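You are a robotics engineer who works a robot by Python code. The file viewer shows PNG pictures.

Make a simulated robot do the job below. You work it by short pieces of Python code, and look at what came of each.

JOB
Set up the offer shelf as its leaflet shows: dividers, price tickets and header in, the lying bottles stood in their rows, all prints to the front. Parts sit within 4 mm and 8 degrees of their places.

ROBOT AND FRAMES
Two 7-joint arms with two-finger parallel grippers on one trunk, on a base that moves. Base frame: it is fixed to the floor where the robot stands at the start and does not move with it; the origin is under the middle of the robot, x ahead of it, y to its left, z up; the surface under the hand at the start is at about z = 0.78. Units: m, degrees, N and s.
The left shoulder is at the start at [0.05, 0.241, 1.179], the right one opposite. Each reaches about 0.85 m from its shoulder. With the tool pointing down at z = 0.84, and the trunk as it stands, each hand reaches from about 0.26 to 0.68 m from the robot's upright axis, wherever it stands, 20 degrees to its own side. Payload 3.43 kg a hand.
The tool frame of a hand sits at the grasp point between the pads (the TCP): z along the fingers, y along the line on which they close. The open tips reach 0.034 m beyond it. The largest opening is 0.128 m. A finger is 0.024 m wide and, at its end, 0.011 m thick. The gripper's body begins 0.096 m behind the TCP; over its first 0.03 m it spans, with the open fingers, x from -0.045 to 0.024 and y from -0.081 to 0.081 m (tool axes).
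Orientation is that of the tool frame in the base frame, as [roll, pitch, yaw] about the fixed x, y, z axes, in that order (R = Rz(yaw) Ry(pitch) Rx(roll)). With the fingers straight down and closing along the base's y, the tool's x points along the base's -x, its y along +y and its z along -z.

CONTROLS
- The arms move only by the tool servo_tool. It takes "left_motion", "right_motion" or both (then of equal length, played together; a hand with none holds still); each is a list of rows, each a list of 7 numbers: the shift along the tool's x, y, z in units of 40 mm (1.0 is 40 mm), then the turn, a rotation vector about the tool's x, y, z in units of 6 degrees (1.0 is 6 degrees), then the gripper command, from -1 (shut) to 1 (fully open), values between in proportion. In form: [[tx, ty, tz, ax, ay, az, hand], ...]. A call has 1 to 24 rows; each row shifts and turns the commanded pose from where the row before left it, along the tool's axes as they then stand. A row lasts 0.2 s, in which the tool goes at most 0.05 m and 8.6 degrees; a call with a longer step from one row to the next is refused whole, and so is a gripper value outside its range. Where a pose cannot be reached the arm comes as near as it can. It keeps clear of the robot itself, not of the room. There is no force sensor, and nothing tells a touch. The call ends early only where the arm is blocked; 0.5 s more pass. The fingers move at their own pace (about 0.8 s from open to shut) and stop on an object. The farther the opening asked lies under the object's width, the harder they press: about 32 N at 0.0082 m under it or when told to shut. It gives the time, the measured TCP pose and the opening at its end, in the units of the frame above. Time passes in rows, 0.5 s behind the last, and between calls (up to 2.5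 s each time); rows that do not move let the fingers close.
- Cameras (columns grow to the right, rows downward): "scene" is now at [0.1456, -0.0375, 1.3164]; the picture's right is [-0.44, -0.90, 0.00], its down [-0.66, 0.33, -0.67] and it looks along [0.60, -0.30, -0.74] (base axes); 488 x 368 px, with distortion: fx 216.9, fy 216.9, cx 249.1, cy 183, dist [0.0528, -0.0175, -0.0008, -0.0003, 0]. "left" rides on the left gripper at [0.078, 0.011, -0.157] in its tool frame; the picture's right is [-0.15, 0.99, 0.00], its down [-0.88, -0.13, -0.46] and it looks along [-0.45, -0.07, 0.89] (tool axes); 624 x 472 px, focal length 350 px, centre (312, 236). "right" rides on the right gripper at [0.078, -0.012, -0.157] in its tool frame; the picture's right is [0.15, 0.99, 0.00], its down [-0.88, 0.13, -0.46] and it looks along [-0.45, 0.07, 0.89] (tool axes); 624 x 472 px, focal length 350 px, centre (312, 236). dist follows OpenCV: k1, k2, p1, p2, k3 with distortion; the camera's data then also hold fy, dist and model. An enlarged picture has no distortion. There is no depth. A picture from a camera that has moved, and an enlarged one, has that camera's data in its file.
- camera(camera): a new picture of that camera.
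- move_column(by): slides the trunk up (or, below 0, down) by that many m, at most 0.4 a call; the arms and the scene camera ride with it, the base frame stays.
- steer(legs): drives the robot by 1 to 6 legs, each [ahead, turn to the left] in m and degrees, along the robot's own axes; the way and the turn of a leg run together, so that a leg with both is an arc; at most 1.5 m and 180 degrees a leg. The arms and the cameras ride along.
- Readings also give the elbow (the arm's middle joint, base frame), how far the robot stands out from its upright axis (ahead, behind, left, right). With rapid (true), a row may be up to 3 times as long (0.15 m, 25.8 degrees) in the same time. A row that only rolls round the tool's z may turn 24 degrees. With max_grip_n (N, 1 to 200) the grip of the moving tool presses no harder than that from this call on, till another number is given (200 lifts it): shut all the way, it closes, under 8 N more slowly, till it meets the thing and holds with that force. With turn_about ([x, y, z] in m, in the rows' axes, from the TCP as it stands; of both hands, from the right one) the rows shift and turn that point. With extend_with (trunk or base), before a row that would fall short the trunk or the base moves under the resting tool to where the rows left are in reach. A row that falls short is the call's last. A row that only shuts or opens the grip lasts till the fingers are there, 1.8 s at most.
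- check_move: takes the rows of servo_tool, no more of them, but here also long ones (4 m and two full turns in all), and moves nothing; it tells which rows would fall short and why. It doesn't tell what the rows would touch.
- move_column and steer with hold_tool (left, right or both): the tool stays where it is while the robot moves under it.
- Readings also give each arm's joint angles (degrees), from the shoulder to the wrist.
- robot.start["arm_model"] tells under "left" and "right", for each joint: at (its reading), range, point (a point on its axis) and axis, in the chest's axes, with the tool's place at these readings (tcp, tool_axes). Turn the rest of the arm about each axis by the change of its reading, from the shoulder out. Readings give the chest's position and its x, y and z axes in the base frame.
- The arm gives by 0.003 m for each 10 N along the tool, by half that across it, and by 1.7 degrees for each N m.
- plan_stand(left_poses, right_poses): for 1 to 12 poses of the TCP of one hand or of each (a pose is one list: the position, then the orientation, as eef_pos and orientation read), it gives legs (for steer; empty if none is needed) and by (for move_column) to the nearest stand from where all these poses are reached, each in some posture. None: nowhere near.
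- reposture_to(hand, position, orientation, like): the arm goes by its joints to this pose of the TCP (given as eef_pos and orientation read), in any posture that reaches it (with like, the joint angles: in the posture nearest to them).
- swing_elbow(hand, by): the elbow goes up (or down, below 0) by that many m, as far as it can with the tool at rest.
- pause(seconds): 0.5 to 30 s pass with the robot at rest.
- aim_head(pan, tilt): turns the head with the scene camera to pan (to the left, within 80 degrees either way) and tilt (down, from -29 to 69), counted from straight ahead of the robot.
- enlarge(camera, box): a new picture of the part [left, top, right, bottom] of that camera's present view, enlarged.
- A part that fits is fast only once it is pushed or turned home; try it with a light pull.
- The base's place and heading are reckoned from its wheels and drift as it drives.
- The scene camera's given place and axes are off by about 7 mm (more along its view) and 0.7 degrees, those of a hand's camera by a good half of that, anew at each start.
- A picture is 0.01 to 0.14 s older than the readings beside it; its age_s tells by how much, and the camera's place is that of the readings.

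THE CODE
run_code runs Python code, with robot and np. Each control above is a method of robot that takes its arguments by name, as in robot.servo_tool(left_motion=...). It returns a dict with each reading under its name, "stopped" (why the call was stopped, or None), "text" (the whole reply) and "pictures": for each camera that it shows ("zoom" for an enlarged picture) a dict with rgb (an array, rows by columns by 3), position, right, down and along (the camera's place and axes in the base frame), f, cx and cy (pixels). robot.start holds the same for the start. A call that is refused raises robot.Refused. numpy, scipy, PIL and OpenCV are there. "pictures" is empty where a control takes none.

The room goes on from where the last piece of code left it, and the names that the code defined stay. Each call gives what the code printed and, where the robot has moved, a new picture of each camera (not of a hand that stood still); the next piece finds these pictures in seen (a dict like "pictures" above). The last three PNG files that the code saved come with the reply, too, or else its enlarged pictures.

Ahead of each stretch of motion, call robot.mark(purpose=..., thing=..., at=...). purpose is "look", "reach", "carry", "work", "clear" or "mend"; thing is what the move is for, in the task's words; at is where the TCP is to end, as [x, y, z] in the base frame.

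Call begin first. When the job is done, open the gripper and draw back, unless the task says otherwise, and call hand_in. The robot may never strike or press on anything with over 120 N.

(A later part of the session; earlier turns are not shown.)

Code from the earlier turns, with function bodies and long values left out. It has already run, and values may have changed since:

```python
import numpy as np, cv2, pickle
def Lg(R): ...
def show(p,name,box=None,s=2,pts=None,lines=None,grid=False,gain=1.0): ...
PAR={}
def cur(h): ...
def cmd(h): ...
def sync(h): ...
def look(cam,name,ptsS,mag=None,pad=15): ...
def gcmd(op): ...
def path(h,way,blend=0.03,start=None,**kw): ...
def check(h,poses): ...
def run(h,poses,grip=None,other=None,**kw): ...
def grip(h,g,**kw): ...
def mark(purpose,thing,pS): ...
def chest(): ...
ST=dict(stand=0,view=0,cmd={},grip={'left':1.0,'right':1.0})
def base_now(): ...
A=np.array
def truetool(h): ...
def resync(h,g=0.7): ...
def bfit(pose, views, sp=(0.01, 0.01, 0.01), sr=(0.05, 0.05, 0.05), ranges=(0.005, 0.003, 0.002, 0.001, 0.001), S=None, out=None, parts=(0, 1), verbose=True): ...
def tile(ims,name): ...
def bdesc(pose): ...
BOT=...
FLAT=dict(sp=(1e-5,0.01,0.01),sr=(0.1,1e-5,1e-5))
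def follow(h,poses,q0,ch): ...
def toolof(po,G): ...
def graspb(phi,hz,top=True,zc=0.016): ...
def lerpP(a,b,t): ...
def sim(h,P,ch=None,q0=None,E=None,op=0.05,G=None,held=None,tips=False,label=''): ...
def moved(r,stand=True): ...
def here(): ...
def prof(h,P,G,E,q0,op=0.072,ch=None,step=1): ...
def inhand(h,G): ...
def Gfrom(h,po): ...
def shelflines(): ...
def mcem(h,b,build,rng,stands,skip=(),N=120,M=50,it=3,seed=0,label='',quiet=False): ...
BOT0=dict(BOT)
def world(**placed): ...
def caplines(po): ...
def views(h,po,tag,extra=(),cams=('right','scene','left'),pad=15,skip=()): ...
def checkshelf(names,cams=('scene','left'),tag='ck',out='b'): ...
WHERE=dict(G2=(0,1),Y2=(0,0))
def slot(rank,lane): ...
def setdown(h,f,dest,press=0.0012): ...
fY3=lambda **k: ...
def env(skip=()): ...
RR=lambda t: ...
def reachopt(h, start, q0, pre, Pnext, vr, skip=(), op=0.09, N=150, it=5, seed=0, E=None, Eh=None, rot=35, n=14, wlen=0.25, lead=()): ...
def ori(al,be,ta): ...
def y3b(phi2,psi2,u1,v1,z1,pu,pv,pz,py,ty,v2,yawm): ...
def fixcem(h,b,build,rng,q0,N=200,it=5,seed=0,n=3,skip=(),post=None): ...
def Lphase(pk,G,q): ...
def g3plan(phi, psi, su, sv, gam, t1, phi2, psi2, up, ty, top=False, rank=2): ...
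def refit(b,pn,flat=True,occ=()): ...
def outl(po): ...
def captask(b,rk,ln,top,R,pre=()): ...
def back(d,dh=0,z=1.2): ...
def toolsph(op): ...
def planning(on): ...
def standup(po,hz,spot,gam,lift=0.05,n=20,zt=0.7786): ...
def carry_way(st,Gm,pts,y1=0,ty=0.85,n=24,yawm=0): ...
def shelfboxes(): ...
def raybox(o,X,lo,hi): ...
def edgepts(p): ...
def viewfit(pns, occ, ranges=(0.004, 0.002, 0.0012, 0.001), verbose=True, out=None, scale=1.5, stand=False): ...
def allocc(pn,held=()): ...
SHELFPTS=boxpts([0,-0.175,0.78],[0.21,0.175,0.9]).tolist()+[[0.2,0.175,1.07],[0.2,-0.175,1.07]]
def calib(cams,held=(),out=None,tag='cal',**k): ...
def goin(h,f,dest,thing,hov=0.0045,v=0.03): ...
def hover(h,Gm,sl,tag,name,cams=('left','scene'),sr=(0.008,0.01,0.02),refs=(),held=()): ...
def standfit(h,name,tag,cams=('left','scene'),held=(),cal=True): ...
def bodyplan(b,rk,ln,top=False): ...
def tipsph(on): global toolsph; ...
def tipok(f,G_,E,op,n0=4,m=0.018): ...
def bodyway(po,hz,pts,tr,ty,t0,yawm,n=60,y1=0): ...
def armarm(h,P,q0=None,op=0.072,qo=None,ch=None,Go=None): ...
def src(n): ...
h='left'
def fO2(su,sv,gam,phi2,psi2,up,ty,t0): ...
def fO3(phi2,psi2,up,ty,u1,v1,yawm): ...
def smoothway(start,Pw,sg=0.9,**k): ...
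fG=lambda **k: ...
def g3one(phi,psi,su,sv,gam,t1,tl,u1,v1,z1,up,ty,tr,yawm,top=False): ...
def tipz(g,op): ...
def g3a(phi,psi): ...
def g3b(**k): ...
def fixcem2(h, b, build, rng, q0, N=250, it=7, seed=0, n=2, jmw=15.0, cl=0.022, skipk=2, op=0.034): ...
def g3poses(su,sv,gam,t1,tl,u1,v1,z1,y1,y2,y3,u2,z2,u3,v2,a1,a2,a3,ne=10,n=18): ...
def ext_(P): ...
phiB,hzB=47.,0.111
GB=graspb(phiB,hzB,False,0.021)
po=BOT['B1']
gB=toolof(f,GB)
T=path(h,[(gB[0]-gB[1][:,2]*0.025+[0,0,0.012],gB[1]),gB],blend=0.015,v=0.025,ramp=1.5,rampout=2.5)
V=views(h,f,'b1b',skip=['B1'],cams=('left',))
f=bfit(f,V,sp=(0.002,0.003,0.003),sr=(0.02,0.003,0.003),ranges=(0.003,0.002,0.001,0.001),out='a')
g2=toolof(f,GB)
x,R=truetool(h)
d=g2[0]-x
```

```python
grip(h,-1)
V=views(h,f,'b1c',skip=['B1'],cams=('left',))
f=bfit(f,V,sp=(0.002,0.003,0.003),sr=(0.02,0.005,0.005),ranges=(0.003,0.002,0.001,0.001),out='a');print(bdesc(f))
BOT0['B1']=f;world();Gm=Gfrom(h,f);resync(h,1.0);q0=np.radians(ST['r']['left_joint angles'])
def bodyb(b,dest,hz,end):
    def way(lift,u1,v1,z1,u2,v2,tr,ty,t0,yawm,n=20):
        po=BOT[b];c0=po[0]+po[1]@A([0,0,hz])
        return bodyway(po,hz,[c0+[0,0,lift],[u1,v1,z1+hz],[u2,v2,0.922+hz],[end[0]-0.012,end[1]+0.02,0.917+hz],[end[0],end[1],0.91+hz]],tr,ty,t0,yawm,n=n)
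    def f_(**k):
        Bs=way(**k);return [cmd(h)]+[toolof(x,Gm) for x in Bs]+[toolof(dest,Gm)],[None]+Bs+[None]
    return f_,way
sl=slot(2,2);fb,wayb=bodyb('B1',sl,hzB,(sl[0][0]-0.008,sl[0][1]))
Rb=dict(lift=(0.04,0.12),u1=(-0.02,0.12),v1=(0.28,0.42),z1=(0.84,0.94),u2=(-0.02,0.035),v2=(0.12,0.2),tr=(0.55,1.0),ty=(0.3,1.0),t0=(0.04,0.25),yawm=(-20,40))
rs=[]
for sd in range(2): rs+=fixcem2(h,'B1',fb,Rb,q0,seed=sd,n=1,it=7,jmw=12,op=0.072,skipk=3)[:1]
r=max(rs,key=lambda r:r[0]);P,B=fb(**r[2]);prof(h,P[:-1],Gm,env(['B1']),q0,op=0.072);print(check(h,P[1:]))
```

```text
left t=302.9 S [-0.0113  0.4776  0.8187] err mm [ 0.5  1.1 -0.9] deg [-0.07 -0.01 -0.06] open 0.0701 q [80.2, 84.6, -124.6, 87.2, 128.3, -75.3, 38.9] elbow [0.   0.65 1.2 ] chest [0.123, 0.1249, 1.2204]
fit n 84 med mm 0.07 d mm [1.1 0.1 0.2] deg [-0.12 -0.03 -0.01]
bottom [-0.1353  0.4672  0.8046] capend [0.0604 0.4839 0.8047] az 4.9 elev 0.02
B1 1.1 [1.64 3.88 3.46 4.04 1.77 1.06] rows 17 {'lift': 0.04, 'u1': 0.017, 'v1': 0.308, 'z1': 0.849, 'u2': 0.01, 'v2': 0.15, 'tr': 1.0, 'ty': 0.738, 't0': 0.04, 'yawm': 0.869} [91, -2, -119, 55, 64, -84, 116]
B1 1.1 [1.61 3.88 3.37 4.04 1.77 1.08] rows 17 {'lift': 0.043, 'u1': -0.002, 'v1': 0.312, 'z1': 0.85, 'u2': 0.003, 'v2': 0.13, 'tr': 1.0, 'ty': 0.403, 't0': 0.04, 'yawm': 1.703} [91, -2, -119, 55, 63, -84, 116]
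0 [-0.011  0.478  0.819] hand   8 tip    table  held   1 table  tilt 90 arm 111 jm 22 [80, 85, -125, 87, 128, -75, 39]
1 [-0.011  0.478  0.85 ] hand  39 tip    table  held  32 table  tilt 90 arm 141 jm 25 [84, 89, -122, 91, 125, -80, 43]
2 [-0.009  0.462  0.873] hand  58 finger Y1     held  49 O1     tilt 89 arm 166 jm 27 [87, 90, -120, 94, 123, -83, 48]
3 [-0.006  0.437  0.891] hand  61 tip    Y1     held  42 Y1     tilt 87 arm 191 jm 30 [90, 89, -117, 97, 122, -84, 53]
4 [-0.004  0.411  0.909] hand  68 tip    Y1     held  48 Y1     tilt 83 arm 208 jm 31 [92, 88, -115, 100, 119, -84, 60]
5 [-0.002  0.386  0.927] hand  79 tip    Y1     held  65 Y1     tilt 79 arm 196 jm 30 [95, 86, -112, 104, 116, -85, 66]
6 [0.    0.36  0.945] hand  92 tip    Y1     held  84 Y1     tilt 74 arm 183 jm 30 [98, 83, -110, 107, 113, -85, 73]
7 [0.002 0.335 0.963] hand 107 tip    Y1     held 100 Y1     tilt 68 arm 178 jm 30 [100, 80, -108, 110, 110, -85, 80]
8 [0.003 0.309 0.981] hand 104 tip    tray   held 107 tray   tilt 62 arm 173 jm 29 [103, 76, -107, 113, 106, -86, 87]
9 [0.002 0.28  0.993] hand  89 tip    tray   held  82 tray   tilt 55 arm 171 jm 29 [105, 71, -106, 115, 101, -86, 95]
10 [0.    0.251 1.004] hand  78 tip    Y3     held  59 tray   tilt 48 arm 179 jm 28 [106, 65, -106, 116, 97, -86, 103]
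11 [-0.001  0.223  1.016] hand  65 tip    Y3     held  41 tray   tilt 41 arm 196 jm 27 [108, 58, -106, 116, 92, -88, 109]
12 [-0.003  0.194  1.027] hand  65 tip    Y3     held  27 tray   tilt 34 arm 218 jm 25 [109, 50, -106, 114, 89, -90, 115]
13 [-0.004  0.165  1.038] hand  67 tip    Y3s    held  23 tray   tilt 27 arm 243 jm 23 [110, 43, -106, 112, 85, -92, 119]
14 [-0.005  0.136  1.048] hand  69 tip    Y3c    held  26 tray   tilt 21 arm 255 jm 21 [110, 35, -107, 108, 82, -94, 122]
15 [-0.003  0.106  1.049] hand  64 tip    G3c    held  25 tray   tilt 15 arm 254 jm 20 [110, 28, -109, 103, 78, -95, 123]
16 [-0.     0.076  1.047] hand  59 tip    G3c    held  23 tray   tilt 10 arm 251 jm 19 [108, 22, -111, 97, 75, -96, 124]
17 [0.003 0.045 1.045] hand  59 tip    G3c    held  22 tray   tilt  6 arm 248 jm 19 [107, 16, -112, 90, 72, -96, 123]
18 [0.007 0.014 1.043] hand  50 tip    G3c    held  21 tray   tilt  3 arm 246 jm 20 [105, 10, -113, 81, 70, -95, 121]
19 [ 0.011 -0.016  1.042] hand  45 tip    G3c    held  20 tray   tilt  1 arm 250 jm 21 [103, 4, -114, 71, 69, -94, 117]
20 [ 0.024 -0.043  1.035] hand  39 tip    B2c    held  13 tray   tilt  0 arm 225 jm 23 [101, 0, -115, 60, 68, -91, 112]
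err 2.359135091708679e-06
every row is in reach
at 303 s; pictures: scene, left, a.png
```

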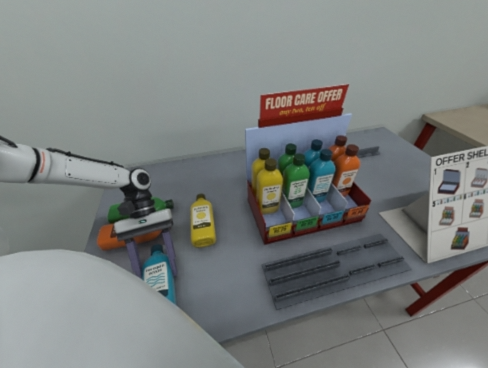

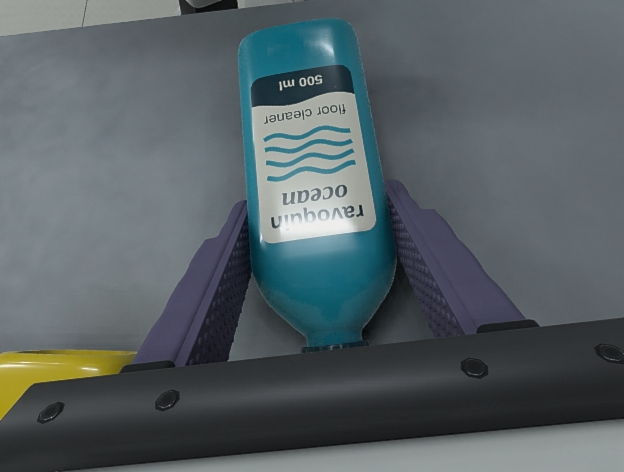

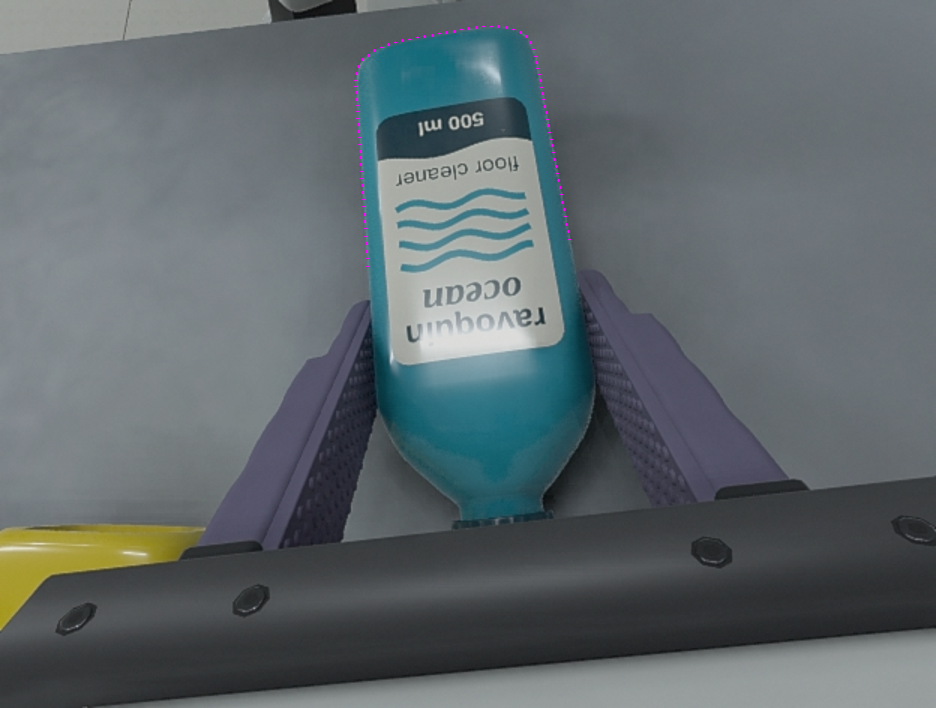

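```python
pb=dict(r[2],lift=0.05,z1=0.865)
T=smoothway(cmd(h),[toolof(b,Gm) for b in wayb(**pb,n=50)],sg=1.2,v=0.042,w=7.5,ramp=2.5,rampout=3);print(len(T),check(h,T),armarm(h,T));sim(h,T[2:],E=env(['B1']),op=0.072,G=Gm,tips=True)
ST['inhand']=['B1'];mark('carry','blue bottle',toolof(sl,Gm)[0])
run(h,T,-1);BOT['B1']=inhand(h,Gm)
f=hover(h,Gm,sl,'b1d','B1',cams=('left','scene','right'))
```

```text
19 every row is in reach (0.106, 'wrist', 'tip', 18)
 n 17 err 0.0000 q [101, 0, -115, 60, 68, -91, 112] {'arm': (0.179, ('wrist', 'hdr', 5)), 'hand': (0.0391, ('tip', 'B2c', 16)), 'self': (0.167, 9), 'held': (0.013, ('tray', 16)), 'jm': (19.2217, (6, 12)), 'ext': (0.0637, 16)}
left t=307.1 S [ 0.025  -0.0435  1.0323] err mm [ 1.2 -0.9 -2.2] deg [0.2 0.2 0.1] open 0.0701 q [99.5, -0.3, -112.8, 59.2, 66.0, -92.0, 111.0] elbow [-0.09  0.24  1.26] chest [0.1238, 0.126, 1.2179]
viewfit ['call'] n [45] med 0.03 [ 0.2 -0.1  0.1  0.3  0.3 -0.5]
viewfit ['cals'] n [170] med 0.08 [-0.1 -0.5  0.4  0.7 -0.5  0.9]
viewfit ['calr'] n [203] med 0.11 [ 0.2 -0.4  0.   1.4  1.2 -0.3]
  b1dl off [-7.6 -0.5 88.5] cap [-7.3 -1.1 88.5] n 52
  b1ds off [-7.  -0.4 88. ] cap [-6.4 -0.9 88. ] n 1
  b1dr off [-7.2 -1.8 88. ] cap [-6.5 -2.3 88. ] n 39
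fit n 92 med mm 0.24 d mm [ 0.8 -0.4 -0.5] deg [-0.13 -0.09 -0.11]
kin off [-7.3 -0.6 88. ] [0.16 0.19 0.1 ] 
 bottom [ 0.0395 -0.0438  0.9071] rot(u,v,z) deg [ 0.03  0.1  -0.01] off mm [-6.3 -1.3 87.5] cap [-6.  -1.4 87.5] sd [0.8 0.4 0.6]
at 307 s; pictures: scene, left, a.png
```

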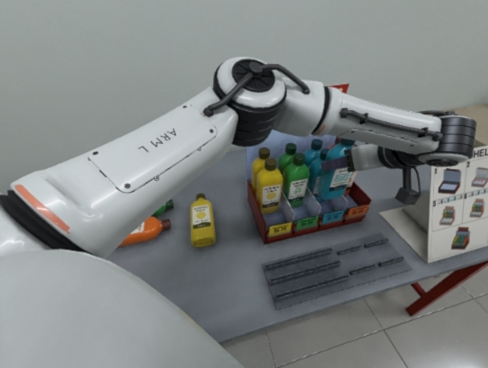

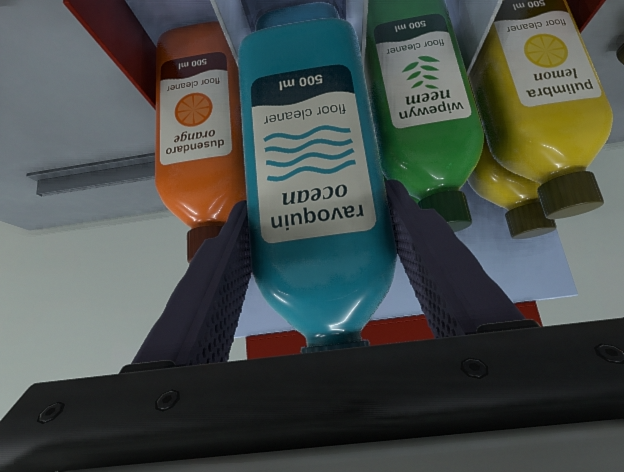

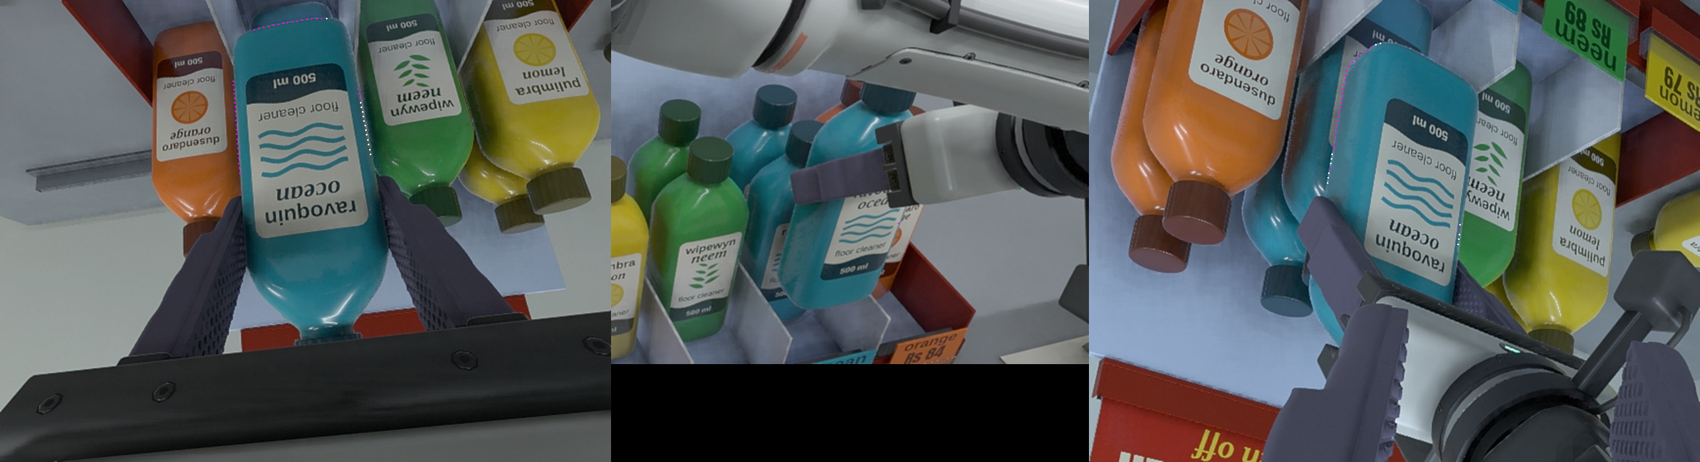

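```python
print({k:round(PAR[k],4) for k in('uf','zc2','ub','zc','zf','tw','uB')})
fm=lerpP(inhand(h,Gm),f,0.5)
goin(h,fm,sl,'blue bottle',hov=0.0035)
f=hover(h,Gm,sl,'b1e','B1',cams=('left','scene','right'))
```

```text
{'uf': 0.0155, 'zc2': 0.8463, 'ub': 0.1898, 'zc': 0.8633, 'zf': 0.8459, 'tw': 0.0039, 'uB': 0.2015}
left t=308.6 S [ 0.0311 -0.0419  0.949 ] err mm [-0.4  0.5  1. ] deg [ 0.09 -0.16  0.25] open 0.0701 q [89.6, -1.7, -115.9, 54.7, 60.1, -86.1, 115.1] elbow [-0.09  0.24  1.21] chest [0.1241, 0.1258, 1.2255]
viewfit ['call'] n [25] med 0.09 [ 0.2  0.1  0.1 -0.1 -0.   0.2]
viewfit ['cals'] n [147] med 0.1 [-0.2 -0.6  0.8  0.5 -0.6  0.7]
viewfit ['calr'] n [194] med 0.12 [ 0.3 -0.4  0.   1.3  1.2 -0. ]
  b1el n/a
  b1es n/a
  b1er off [0.1 0.1 4.7] cap [-0.4 -0.5  4.7] n 4
fit n 4 med mm 0.19 d mm [ 0.5 -1.2  0. ] deg [-0.04 -0.03 -0.01]
kin off [-0.5  1.4  4.7] [ 0.2  -0.12  0.29] 
 bottom [ 0.0459 -0.0424  0.8243] rot(u,v,z) deg [ 0.17 -0.15  0.29] off mm [0.1 0.1 4.7] cap [-0.4 -0.5  4.7] sd [1.9 1.1 1. ]
at 309 s; pictures: scene, left, a.png
```

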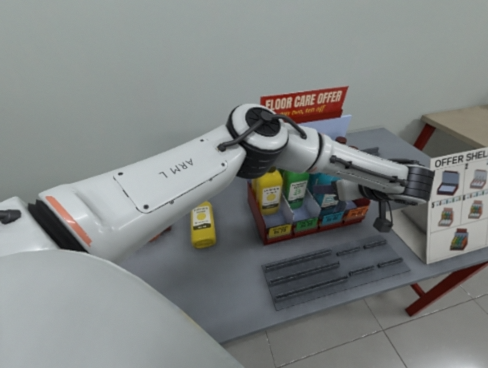

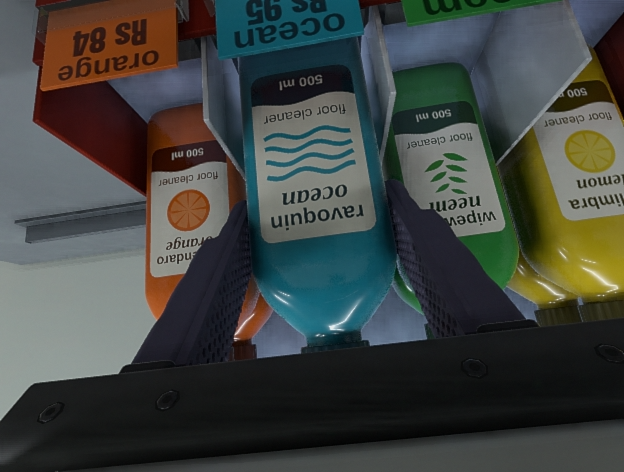

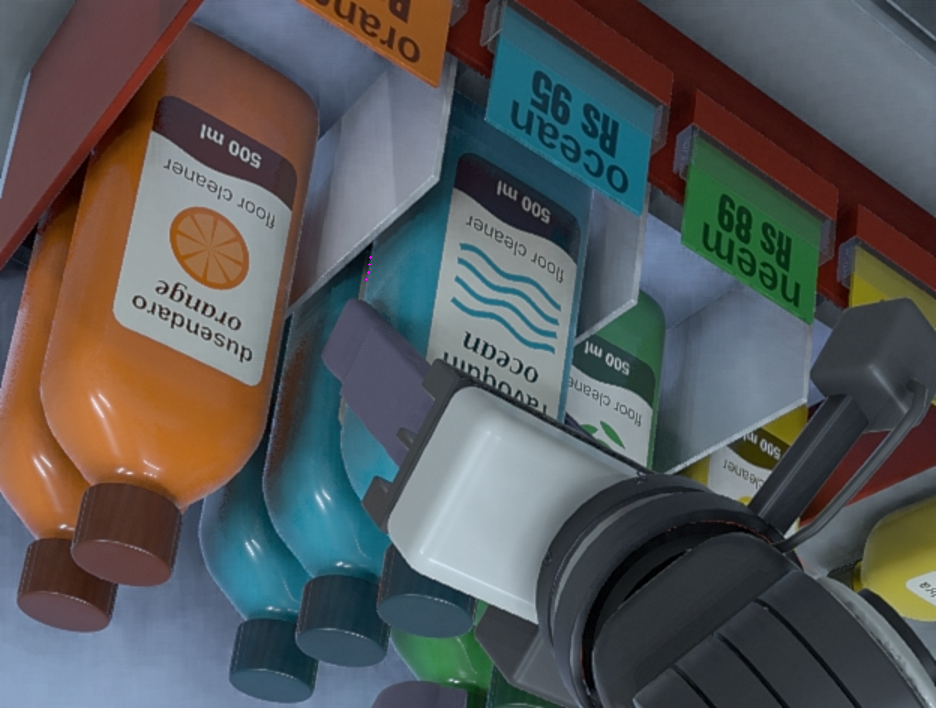

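```python
fm=(sl[0]+A([-0.0002,0.0008,0.0043]),f[1])
setdown(h,fm,sl,press=0.0005)
po=inhand(h,Gm);print('kin',((po[0]-sl[0])*1000).round(1),np.degrees(Lg(po[1])).round(2))
calib(['left','right'],held=[po]);po=inhand(h,Gm);print('kin',((po[0]-sl[0])*1000).round(1),np.degrees(Lg(po[1])).round(2))
L=[l for k in((0,2),(1,2),(2,2),(1,3)) for l in caplines(slot(*k))[:]]
look('right','rz',A([slot(r_,2)[0]+[0,0,0.19] for r_ in(0,2)]),pad=25);show('rz','a',s=1.6,gain=1.6,lines=L)
```

```text
left t=309.2 S [ 0.0317 -0.0417  0.9449] err mm [0.1 0.6 0.7] deg [ 0.1  -0.15  0.21] open 0.0701 q [88.9, -2.1, -116.0, 53.7, 59.8, -85.8, 115.0] elbow [-0.09  0.23  1.21] chest [0.124, 0.1258, 1.2255]
kin [0.2 1.3 0.8] [ 0.12 -0.12  0.23]
viewfit ['call'] n [25] med 0.06 [-0.2 -0.3 -0.2  0.3 -0.1 -0.2]
viewfit ['calr'] n [191] med 0.12 [ 0.2 -0.4  0.2  1.4  1.2 -0.3]
kin [0.2 1.  1.1] [ 0.1  -0.13  0.22]
at 309 s; pictures: scene, left, a.png
```

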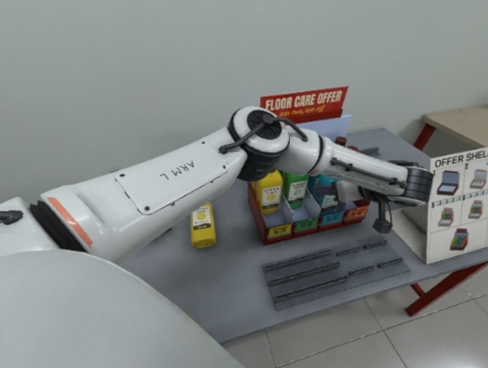

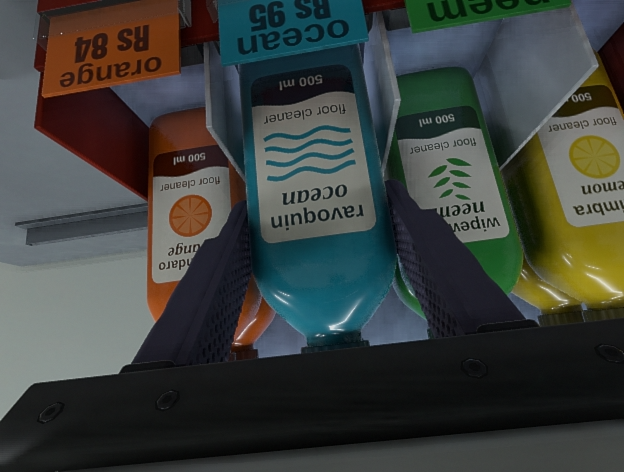

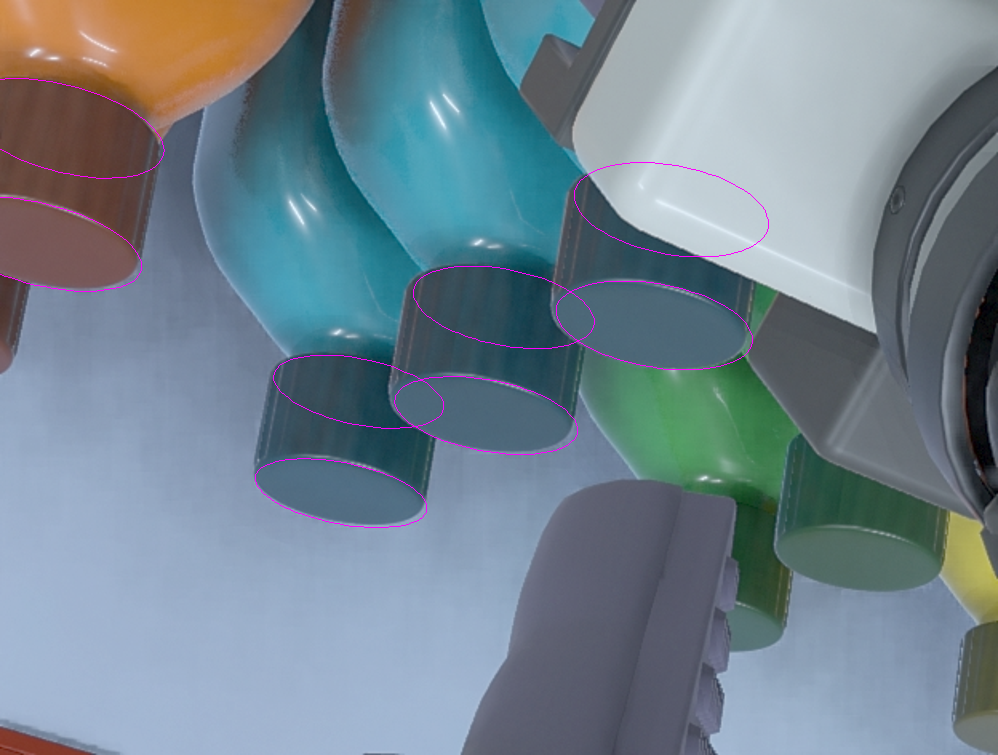

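```python
mark('clear','blue bottle',cur(h)[0]-cur(h)[1][:,2]*0.05)
grip(h,gcmd(0.09))
WHERE['B1']=(2,2);BOT0['B1']=slot(2,2);ST['inhand']=[];world();planning(True)
fb,rb=bodyplan('Y1',2,0,False);res=[]
for sd in range(3): res+=mcem(h,'Y1',fb,rb,here(),N=200,M=80,it=5,seed=sd)[0][:1]
planning(False)
```

```text
left t=310.0 S [ 0.0308 -0.0427  0.9453] err mm [-0.8 -0.4  1.1] deg [-0.24 -0.15 -0.25] open 0.0904 q [89.1, -1.6, -115.9, 54.7, 59.6, -85.6, 115.4] elbow [-0.09  0.23  1.21] chest [0.1238, 0.1262, 1.2255]
Y1 1.06 5s 
      0 [0.9 2.7 1.5 1.  1.1] {'phi': 62.037, 'hz': 0.109, 'tr': 1.0, 'lift': 0.051, 'yawm': 9.758, 'u1': 0.08, 'v1': 0.298, 'up': 0.082, 'ty': 0.419, 'z1': 0.869, 'up2': 0.1, 't0': 0.21} [84, 54, -113, 42, 124, -93, 31] [100, 10, -137, 102, 55, -97, 152]
Y1 1.04 5s 
      0 [0.9 2.8 1.8 0.9 1. ] {'phi': 66.054, 'hz': 0.129, 'tr': 1.0, 'lift': 0.118, 'yawm': 31.096, 'u1': 0.009, 'v1': 0.326, 'up': 0.002, 'ty': 0.942, 'z1': 0.933, 'up2': 0.0, 't0': 0.133} [89, 53, -122, 42, 128, -89, 30] [101, 8, -138, 103, 56, -100, 154]
Y1 1.09 5s 
      0 [1.  2.7 1.9 1.  1.1] {'phi': 61.264, 'hz': 0.105, 'tr': 1.0, 'lift': 0.14, 'yawm': -10.16, 'u1': 0.177, 'v1': 0.3, 'up': 0.029, 'ty': 0.784, 'z1': 0.862, 'up2': 0.04, 't0': 0.232} [87, 53, -122, 42, 131, -92, 30] [99, 11, -136, 102, 55, -97, 152]
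at 310 s; pictures: scene, left
```

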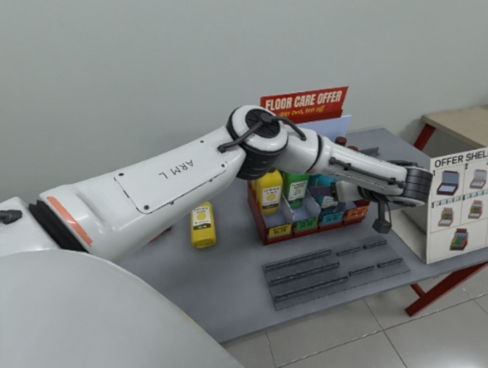

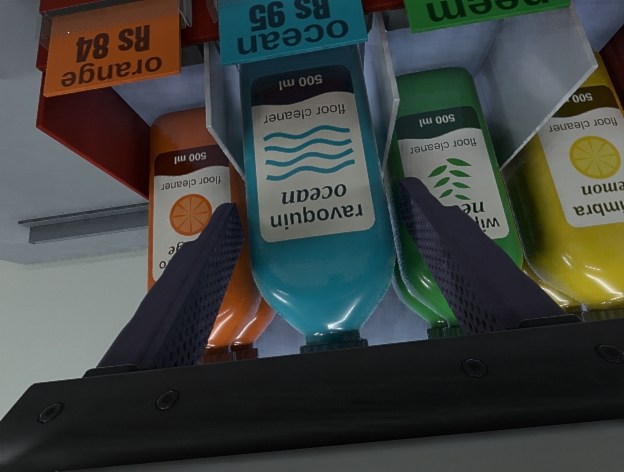

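```python
phiY,hzY=62.,0.108
GYb=graspb(phiY,hzY,False,0.021);gY=toolof(BOT['Y1'],GYb)
preY=(gY[0]-gY[1][:,2]*0.045+[0,0,0.035],gY[1]);print(gY[0],preY[0])
sync(h);c0=cmd(h);ret=(c0[0]-c0[1][:,2]*0.06+[-0.022,0,0],c0[1])
q0=np.radians(ST['r']['left_joint angles']);qs,em=follow(h,[lerpP(c0,ret,t) for t in(0.5,1)],q0,chest())
ws=[]
for sd in range(2):
    ws.append(reachopt(h,ret,qs[-1],preY,[gY],[((-0.05,0.08),(0.12,0.32),(0.95,1.08))],skip=['Y1'],op=0.095,seed=sd,Eh=env(),it=6,N=150,n=14,rot=25))
E=env()
for w in ws:
    T=path(h,[ret]+w,blend=[0.02,0.07],v=0.045,ramp=2,rampout=2.5)
    qe=sim(h,T[2:],E=E,op=0.095,tips=True,q0=q0);print(armarm(h,T,op=0.095))
prof(h,T,None,E,q0,op=0.093)
```

```text
[0.1595 0.3434 0.8225] [0.1806 0.3424 0.8972]
reach 1.04 [1.2 2.7 2.7 1.  1.3] rows 11 [  75.   52. -110.   40.  125.  -86.   30.] [[-0.04, 0.17, 0.99, 0.44, -9.79, -4.17, -20.4]]
reach 1.04 [1.2 2.5 2.9 1.  1.4] rows 11 [  73.   52. -107.   40.  122.  -87.   30.] [[-0.04, 0.18, 0.99, 0.43, -1.78, -1.07, -21.54]]
 n 13 err 0.0000 q [84, 54, -110, 40, 122, -95, 31] {'arm': (0.1067, ('wrist', 'panel', 10)), 'hand': (0.027, ('tip', 'B1', 0)), 'self': (0.1378, 3), 'jm': (20.0704, (6, 12)), 'ext': (0.0248, 12)}
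(0.095, 'wrist', 'tip', 2)
 n 13 err 0.0000 q [83, 54, -107, 40, 120, -96, 32] {'arm': (0.1022, ('wrist', 'panel', 9)), 'hand': (0.0273, ('tip', 'B1', 0)), 'self': (0.149, 3), 'jm': (19.3527, (6, 12)), 'ext': (0.0248, 12)}
(0.093, 'wrist', 'tip', 2)
0 [ 0.021 -0.043  0.951] hand   8 finger B1     arm 159 jm 21 [90, -2, -116, 56, 60, -87, 116]
1 [-0.007 -0.043  0.969] hand  10 tip    B1     arm 192 jm 20 [92, -3, -114, 59, 61, -91, 118]
2 [-0.036 -0.024  0.987] hand  27 tip    B1     arm 224 jm 21 [95, 0, -112, 71, 64, -94, 121]
3 [-0.037  0.021  0.988] hand  35 tip    B1     arm 223 jm 22 [98, 12, -109, 88, 66, -93, 122]
4 [-0.038  0.066  0.99 ] hand  46 tip    B1     arm 230 jm 25 [100, 22, -108, 101, 69, -90, 119]
5 [-0.04   0.11   0.991] hand  62 tip    tray   arm 237 jm 28 [101, 33, -106, 111, 72, -87, 114]
6 [-0.033  0.154  0.99 ] hand  65 tip    tray   arm 226 jm 27 [101, 44, -106, 117, 76, -84, 106]
7 [-0.013  0.192  0.981] hand  55 tip    tray   arm 199 jm 26 [101, 54, -105, 118, 81, -81, 96]
8 [0.019 0.221 0.968] hand  39 tip    tray   arm 159 jm 32 [99, 61, -106, 112, 88, -79, 85]
9 [0.053 0.246 0.953] hand  31 tip    tray   arm 123 jm 37 [97, 65, -106, 104, 94, -78, 75]
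10 [0.086 0.271 0.938] hand  39 finger Y3     arm 111 jm 35 [95, 66, -106, 93, 101, -80, 64]
11 [0.12  0.297 0.924] hand  41 body   panel  arm 102 jm 32 [92, 65, -107, 79, 108, -83, 54]
12 [0.154 0.322 0.909] hand  44 tip    Y1     arm 103 jm 26 [88, 61, -107, 62, 115, -89, 43]
13 [0.174 0.337 0.9  ] hand  36 tip    Y1     arm 117 jm 22 [84, 56, -107, 47, 119, -93, 35]
14 [0.181 0.342 0.897] hand  35 tip    Y1     arm 124 jm 19 [83, 54, -107, 40, 120, -96, 32]
err 1.5744798170819867e-05
at 310 s; pictures: none, as the robot has not moved
```

```python
ret=(c0[0]-c0[1][:,2]*0.065+[-0.033,0,0],c0[1]);w=ws[1];w=[(w[0][0]+[0,0.012,0.005],w[0][1]),w[1]]
T=path(h,[ret]+w,blend=[0.016,0.07],v=0.045,ramp=2,rampout=2.5);print([p.round(3).tolist() for p,R in T[:4]],check(h,T),armarm(h,T,op=0.095));sim(h,T[2:],E=E,op=0.095,tips=True)
mark('reach','yellow bottle',gY[0])
run(h,T,[gcmd(0.09)]*4+[gcmd(0.096)]*(len(T)-4))
calib(['scene','right']);checkshelf(['B1','G3','O2'],cams=('scene','right'))
po=BOT['Y1'];V=views(h,po,'y1',skip=['Y1'],cams=('left',))
f=bfit(po,V,sp=(0.002,0.004,0.004),sr=(0.05,0.003,0.003),out='a');print(bdesc(f))
```

```text
[[0.021, -0.043, 0.95], [-0.007, -0.043, 0.966], [-0.044, -0.04, 0.987], [-0.048, 0.001, 0.991]] every row is in reach (0.07, 'wrist', 'tip', 2)
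 n 14 err 0.0000 q [83, 54, -107, 40, 120, -96, 32] {'arm': (0.1049, ('wrist', 'panel', 11)), 'hand': (0.0348, ('tip', 'Y1', 13)), 'self': (0.1371, 4), 'jm': (17.8906, (2, 0)), 'ext': (0.0248, 13)}
left t=313.7 S [0.1819 0.342  0.8977] err mm [ 1.2 -0.4  0.5] deg [-0.07  0.3  -0.15] open 0.0963 q [79.7, 53.2, -101.3, 38.6, 116.5, -97.3, 31.1] elbow [0.04 0.49 1.19] chest [0.123, 0.1258, 1.2273]
viewfit ['cals'] n [251] med 0.15 [-0.4 -0.6  1.1  0.2 -0.  -0.1]
viewfit ['calr'] n [232] med 0.09 [ 0.3 -0.2  0.2  0.7  1.3 -0.5]
scene B1 [ 1.5 -0.4] yaw -0.1 sd [0.7 0.6]
scene G3 [ 0.9 -0.7] yaw -0.3 sd [0.6 0.5]
scene O2 [ 0.6 -0.1] yaw 0.7 sd [0.7 0.6]
right B1 [ 1.4 -1.1] yaw -0.3 sd [1.  0.6]
right G3 [ 0.5 -1.4] yaw -0.1 sd [1.2 0.9]
right O2 [-0.5 -1.1] yaw -0.6 sd [0.5 0.3]
fit n 117 med mm 0.16 d mm [-0.3 -0.1 -1.5] deg [-0.15  0.01 -0.  ]
bottom [0.0403 0.3491 0.8042] capend [0.2365 0.3397 0.8042] az -2.8 elev -0.01
at 314 s; pictures: scene, left, b.png, a.png
```

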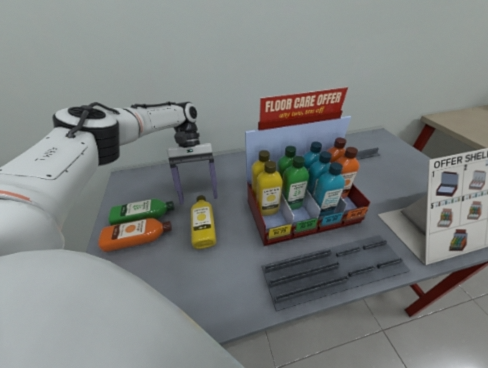

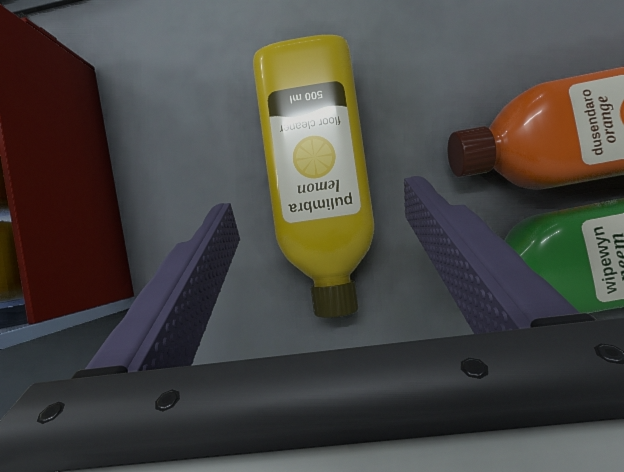

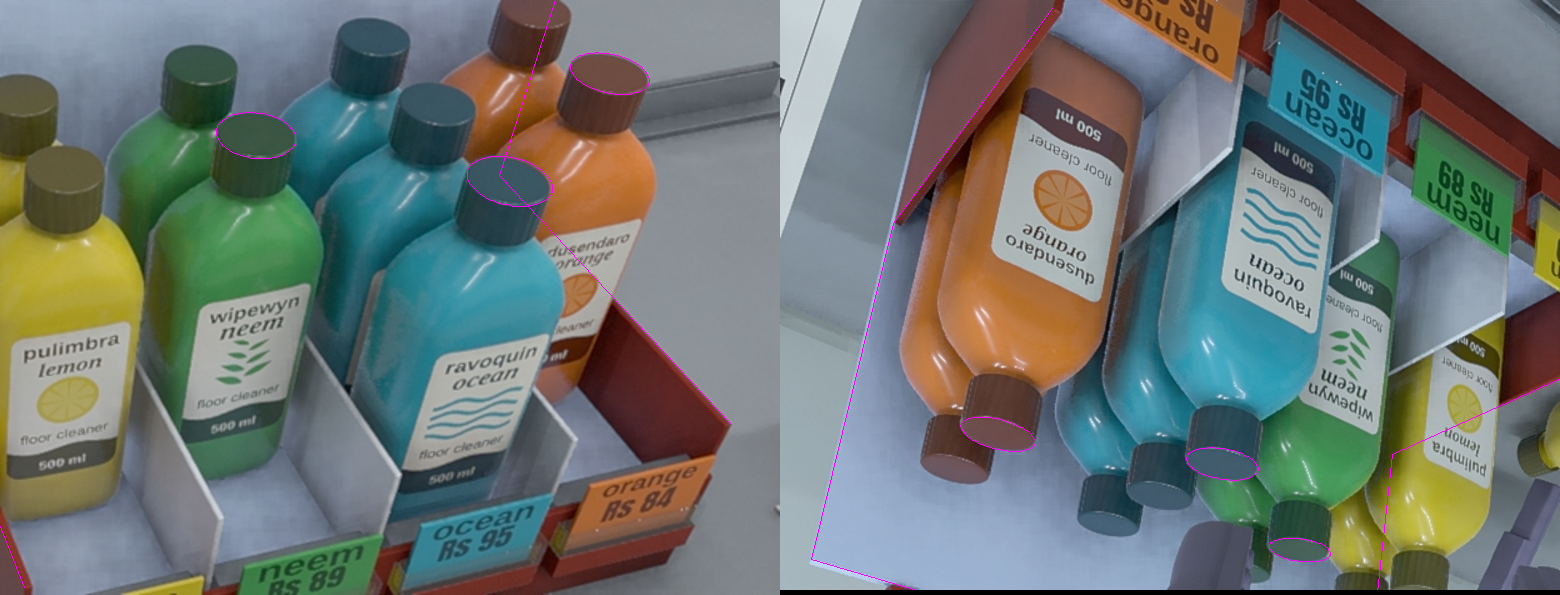

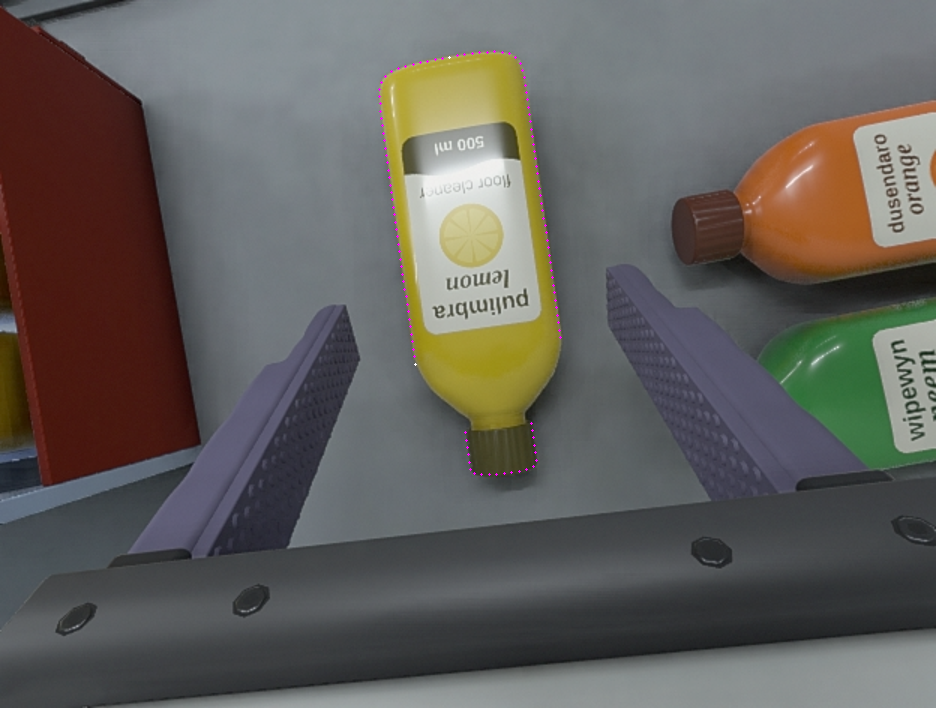

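```python
BOT0['Y1']=f;world();gY=toolof(f,GYb);resync(h,1.0)
T=path(h,[(gY[0]-gY[1][:,2]*0.025+[0,0,0.008],gY[1]),gY],blend=0.015,v=0.025,ramp=1.5,rampout=2.5);print(len(T));sim(h,T,E=env(['Y1']),op=0.096,tips=True)
run(h,T,gcmd(0.096))
V=views(h,f,'y1b',skip=['Y1'],cams=('left',))
f=bfit(f,V,sp=(0.002,0.003,0.003),sr=(0.02,0.003,0.003),ranges=(0.003,0.002,0.001,0.001),out='a');print(bdesc(f))
g2=toolof(f,GYb);x,R=truetool(h);d=g2[0]-x;print('to go tool',(R.T@d*1000).round(1),np.degrees(Lg(R.T@g2[1])).round(1))
```

```text
6
 n 6 err 0.0000 q [71, 52, -101, 41, 119, -88, 31] {'arm': (0.112, ('wrist', 'panel', 5)), 'hand': (0.0089, ('tip', 'table', 5)), 'self': (0.3766, 5), 'jm': (18.3237, (6, 0)), 'ext': (0.0221, 0)}
left t=315.3 S [0.1575 0.3439 0.8225] err mm [-0.5  0.5 -0.3] deg [0.01 0.09 0.06] open 0.0963 q [71.3, 53.4, -99.6, 42.2, 117.2, -88.7, 32.2] elbow [0.04 0.49 1.15] chest [0.1225, 0.127, 1.22]
fit n 110 med mm 0.06 d mm [-0.1 -0.2 -0.9] deg [ 0.16  0.   -0.  ]
bottom [0.0394 0.3492 0.8044] capend [0.2357 0.3392 0.8043] az -2.9 elev -0.01
to go tool [ 0.5 -0.7 -0.2] [-0.1 -0.1  0.2]
at 315 s; pictures: scene, left, a.png
```

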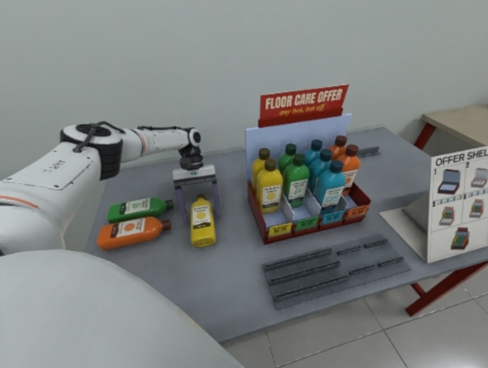

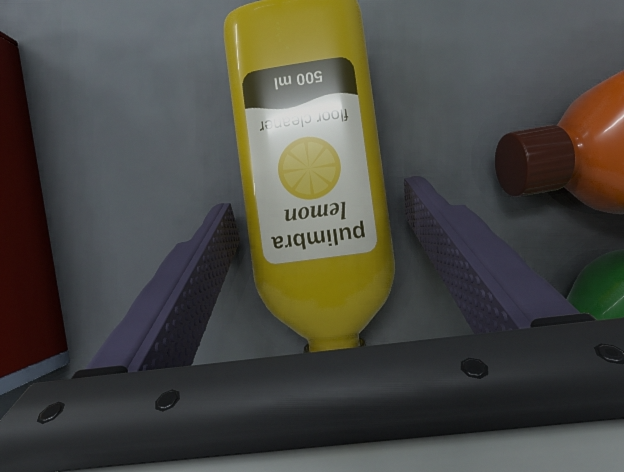

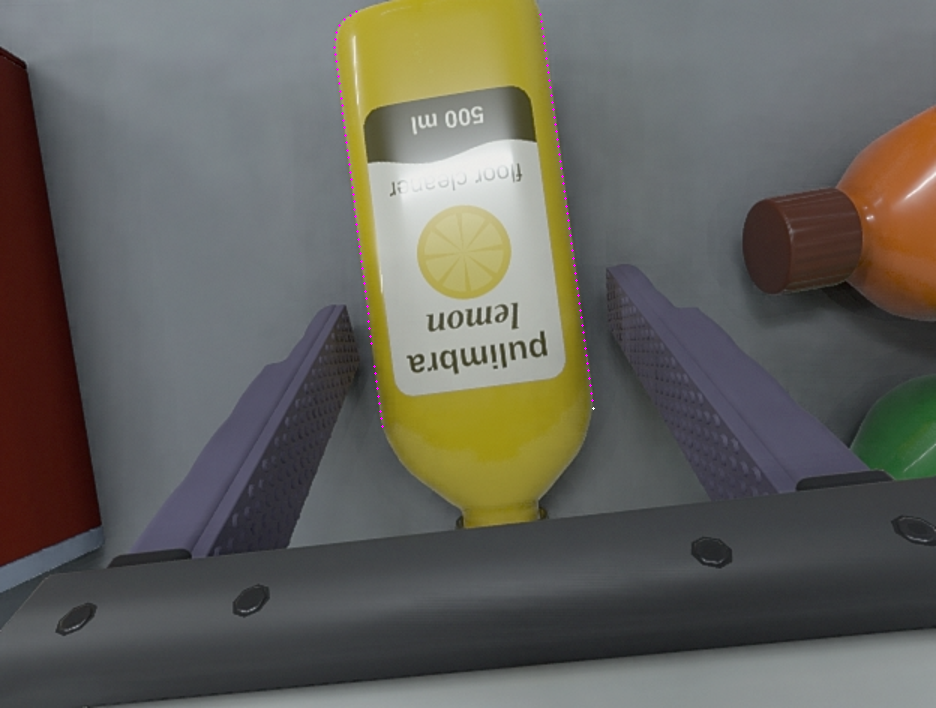

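```python
grip(h,-1)
V=views(h,f,'y1c',skip=['Y1'],cams=('left',))
f=bfit(f,V,sp=(0.002,0.003,0.003),sr=(0.02,0.005,0.005),ranges=(0.003,0.002,0.001,0.001),out='a');print(bdesc(f))
BOT0['Y1']=f;world();Gm=Gfrom(h,f);resync(h,1.0);q0=np.radians(ST['r']['left_joint angles'])
sl=slot(2,0);fb,wayb=bodyb('Y1',sl,hzY,(sl[0][0]-0.008,sl[0][1]))
Rb=dict(lift=(0.04,0.12),u1=(0.02,0.15),v1=(0.26,0.36),z1=(0.84,0.94),u2=(0.0,0.05),v2=(0.18,0.25),tr=(0.7,1.0),ty=(0.3,1.0),t0=(0.04,0.3),yawm=(-20,40))
rs=[]
for sd in range(2): rs+=fixcem2(h,'Y1',fb,Rb,q0,seed=sd,n=1,it=7,jmw=12,op=0.072,skipk=3)[:1]
r=max(rs,key=lambda r:r[0]);P,B=fb(**r[2]);prof(h,P,Gm,env(['Y1']),q0,op=0.072);print(check(h,P[1:]))
```

```text
left t=316.5 S [0.1574 0.3435 0.8225] err mm [-0.6  0.1 -0.3] deg [0.09 0.09 0.01] open 0.0703 q [71.3, 53.4, -99.6, 42.3, 117.2, -88.6, 32.3] elbow [0.04 0.49 1.15] chest [0.1224, 0.127, 1.22]
fit n 73 med mm 0.05 d mm [-0.2  0.3  0.1] deg [-0.05 -0.01 -0.  ]
bottom [0.0395 0.3495 0.8045] capend [0.2358 0.3396 0.8045] az -2.9 elev 0.00
code193:9: RuntimeWarning: divide by zero encountered in scalar divide
  t=smooth((f-t0)/(tr-t0));y=dy*smooth((f-t0)/(ty-t0))+yawm*np.sin(np.pi*np.clip((f-t0)/(0.9-t0),0,1))**2;R=Rz(np.radians(y))@po[1]@Ry(-np.pi/2*t);out.append((p-R@cm,R))
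code193:9: RuntimeWarning: invalid value encountered in scalar divide
  t=smooth((f-t0)/(tr-t0));y=dy*smooth((f-t0)/(ty-t0))+yawm*np.sin(np.pi*np.clip((f-t0)/(0.9-t0),0,1))**2;R=Rz(np.radians(y))@po[1]@Ry(-np.pi/2*t);out.append((p-R@cm,R))
Y1 0.22 [0.15 3.92 1.46 2.1  1.82 1.13] rows 19 {'lift': 0.098, 'u1': 0.15, 'v1': 0.281, 'z1': 0.899, 'u2': 0.017, 'v2': 0.24, 'tr': 0.764, 'ty': 0.784, 't0': 0.191, 'yawm': -10.39} [96, 15, -131, 103, 50, -102, 148]
Y1 0.2 [0.13 3.92 1.58 2.1  1.82 1.25] rows 19 {'lift': 0.097, 'u1': 0.142, 'v1': 0.29, 'z1': 0.94, 'u2': 0.009, 'v2': 0.192, 'tr': 0.882, 'ty': 0.964, 't0': 0.3, 'yawm': -18.979} [96, 15, -130, 103, 50, -102, 148]
0 [0.157 0.344 0.822] hand   9 tip    table  held   1 table  tilt 90 arm 112 jm 26 [71, 53, -100, 41, 117, -89, 32]
1 [0.157 0.344 0.846] hand  32 tip    table  held  24 table  tilt 90 arm 112 jm 24 [74, 55, -100, 46, 116, -91, 34]
2 [0.157 0.344 0.87 ] hand  56 tip    table  held  48 table  tilt 90 arm 113 jm 22 [77, 58, -100, 49, 116, -93, 37]
3 [0.157 0.344 0.894] hand  71 tip    O1c    held  72 table  tilt 90 arm 118 jm 20 [80, 59, -99, 52, 115, -95, 39]
4 [0.157 0.344 0.918] hand  84 body   panel  held  92 O1c    tilt 90 arm 125 jm 18 [83, 61, -99, 54, 114, -97, 40]
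5 [0.157 0.332 0.939] hand  72 body   panel  held 113 table  tilt 87 arm 126 jm 17 [87, 62, -99, 59, 112, -98, 44]
6 [0.156 0.32  0.961] hand  58 body   panel  held 111 panel  tilt 82 arm 125 jm 19 [91, 64, -99, 67, 108, -96, 49]
7 [0.153 0.308 0.982] hand  48 body   panel  held  97 panel  tilt 73 arm 125 jm 22 [95, 67, -99, 78, 102, -93, 56]
8 [0.15  0.296 1.003] hand  58 body   panel  held  85 panel  tilt 63 arm 141 jm 24 [99, 69, -98, 89, 94, -91, 63]
9 [0.147 0.285 1.023] hand  75 tip    Y2     held  72 panel  tilt 51 arm 159 jm 26 [102, 71, -98, 101, 85, -89, 70]
10 [0.125 0.277 1.029] hand  70 tip    Y2     held  73 panel  tilt 40 arm 190 jm 27 [103, 74, -100, 115, 73, -88, 82]
11 [0.099 0.271 1.031] hand  65 tip    Y3     held  71 Y3     tilt 28 arm 232 jm 16 [102, 73, -102, 128, 59, -90, 95]
12 [0.073 0.264 1.033] hand  60 tip    Y3     held  61 tray   tilt 18 arm 252 jm  8 [100, 68, -105, 136, 47, -98, 108]
13 [0.049 0.257 1.035] hand  58 tip    Y3     held  53 tray   tilt  9 arm 264 jm  4 [97, 59, -108, 140, 39, -109, 120]
14 [0.025 0.25  1.037] hand  64 tip    Y3     held  48 tray   tilt  3 arm 278 jm  2 [107, 44, -123, 140, 44, -113, 139]
15 [0.002 0.242 1.04 ] hand  75 tip    Y3     held  45 tray   tilt  0 arm 278 jm  2 [113, 31, -129, 138, 54, -113, 153]
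16 [0.001 0.219 1.039] hand  62 tip    Y3c    held  30 tray   tilt  0 arm 267 jm  2 [111, 27, -127, 132, 57, -113, 152]
17 [0.004 0.195 1.038] hand  51 tip    Y3c    held  23 tray   tilt  0 arm 260 jm  3 [110, 24, -125, 126, 58, -112, 150]
18 [0.006 0.171 1.036] hand  48 tip    Y3c    held  21 tray   tilt  0 arm 255 jm  4 [109, 22, -125, 121, 59, -111, 148]
19 [0.008 0.147 1.035] hand  45 tip    Y3c    held  20 tray   tilt  0 arm 251 jm  6 [108, 19, -124, 115, 59, -109, 145]
20 [0.02  0.127 1.028] hand  40 tip    Y3c    held  13 tray   tilt  0 arm 240 jm  8 [107, 18, -125, 110, 57, -107, 143]
21 [0.028 0.127 0.938] hand  16 tip    Y3     held -64 tray   tilt  0 arm 184 jm 13 [96, 15, -131, 103, 50, -102, 148]
err 0.0001193671257476846
every row is in reach
at 317 s; pictures: scene, left, a.png
```

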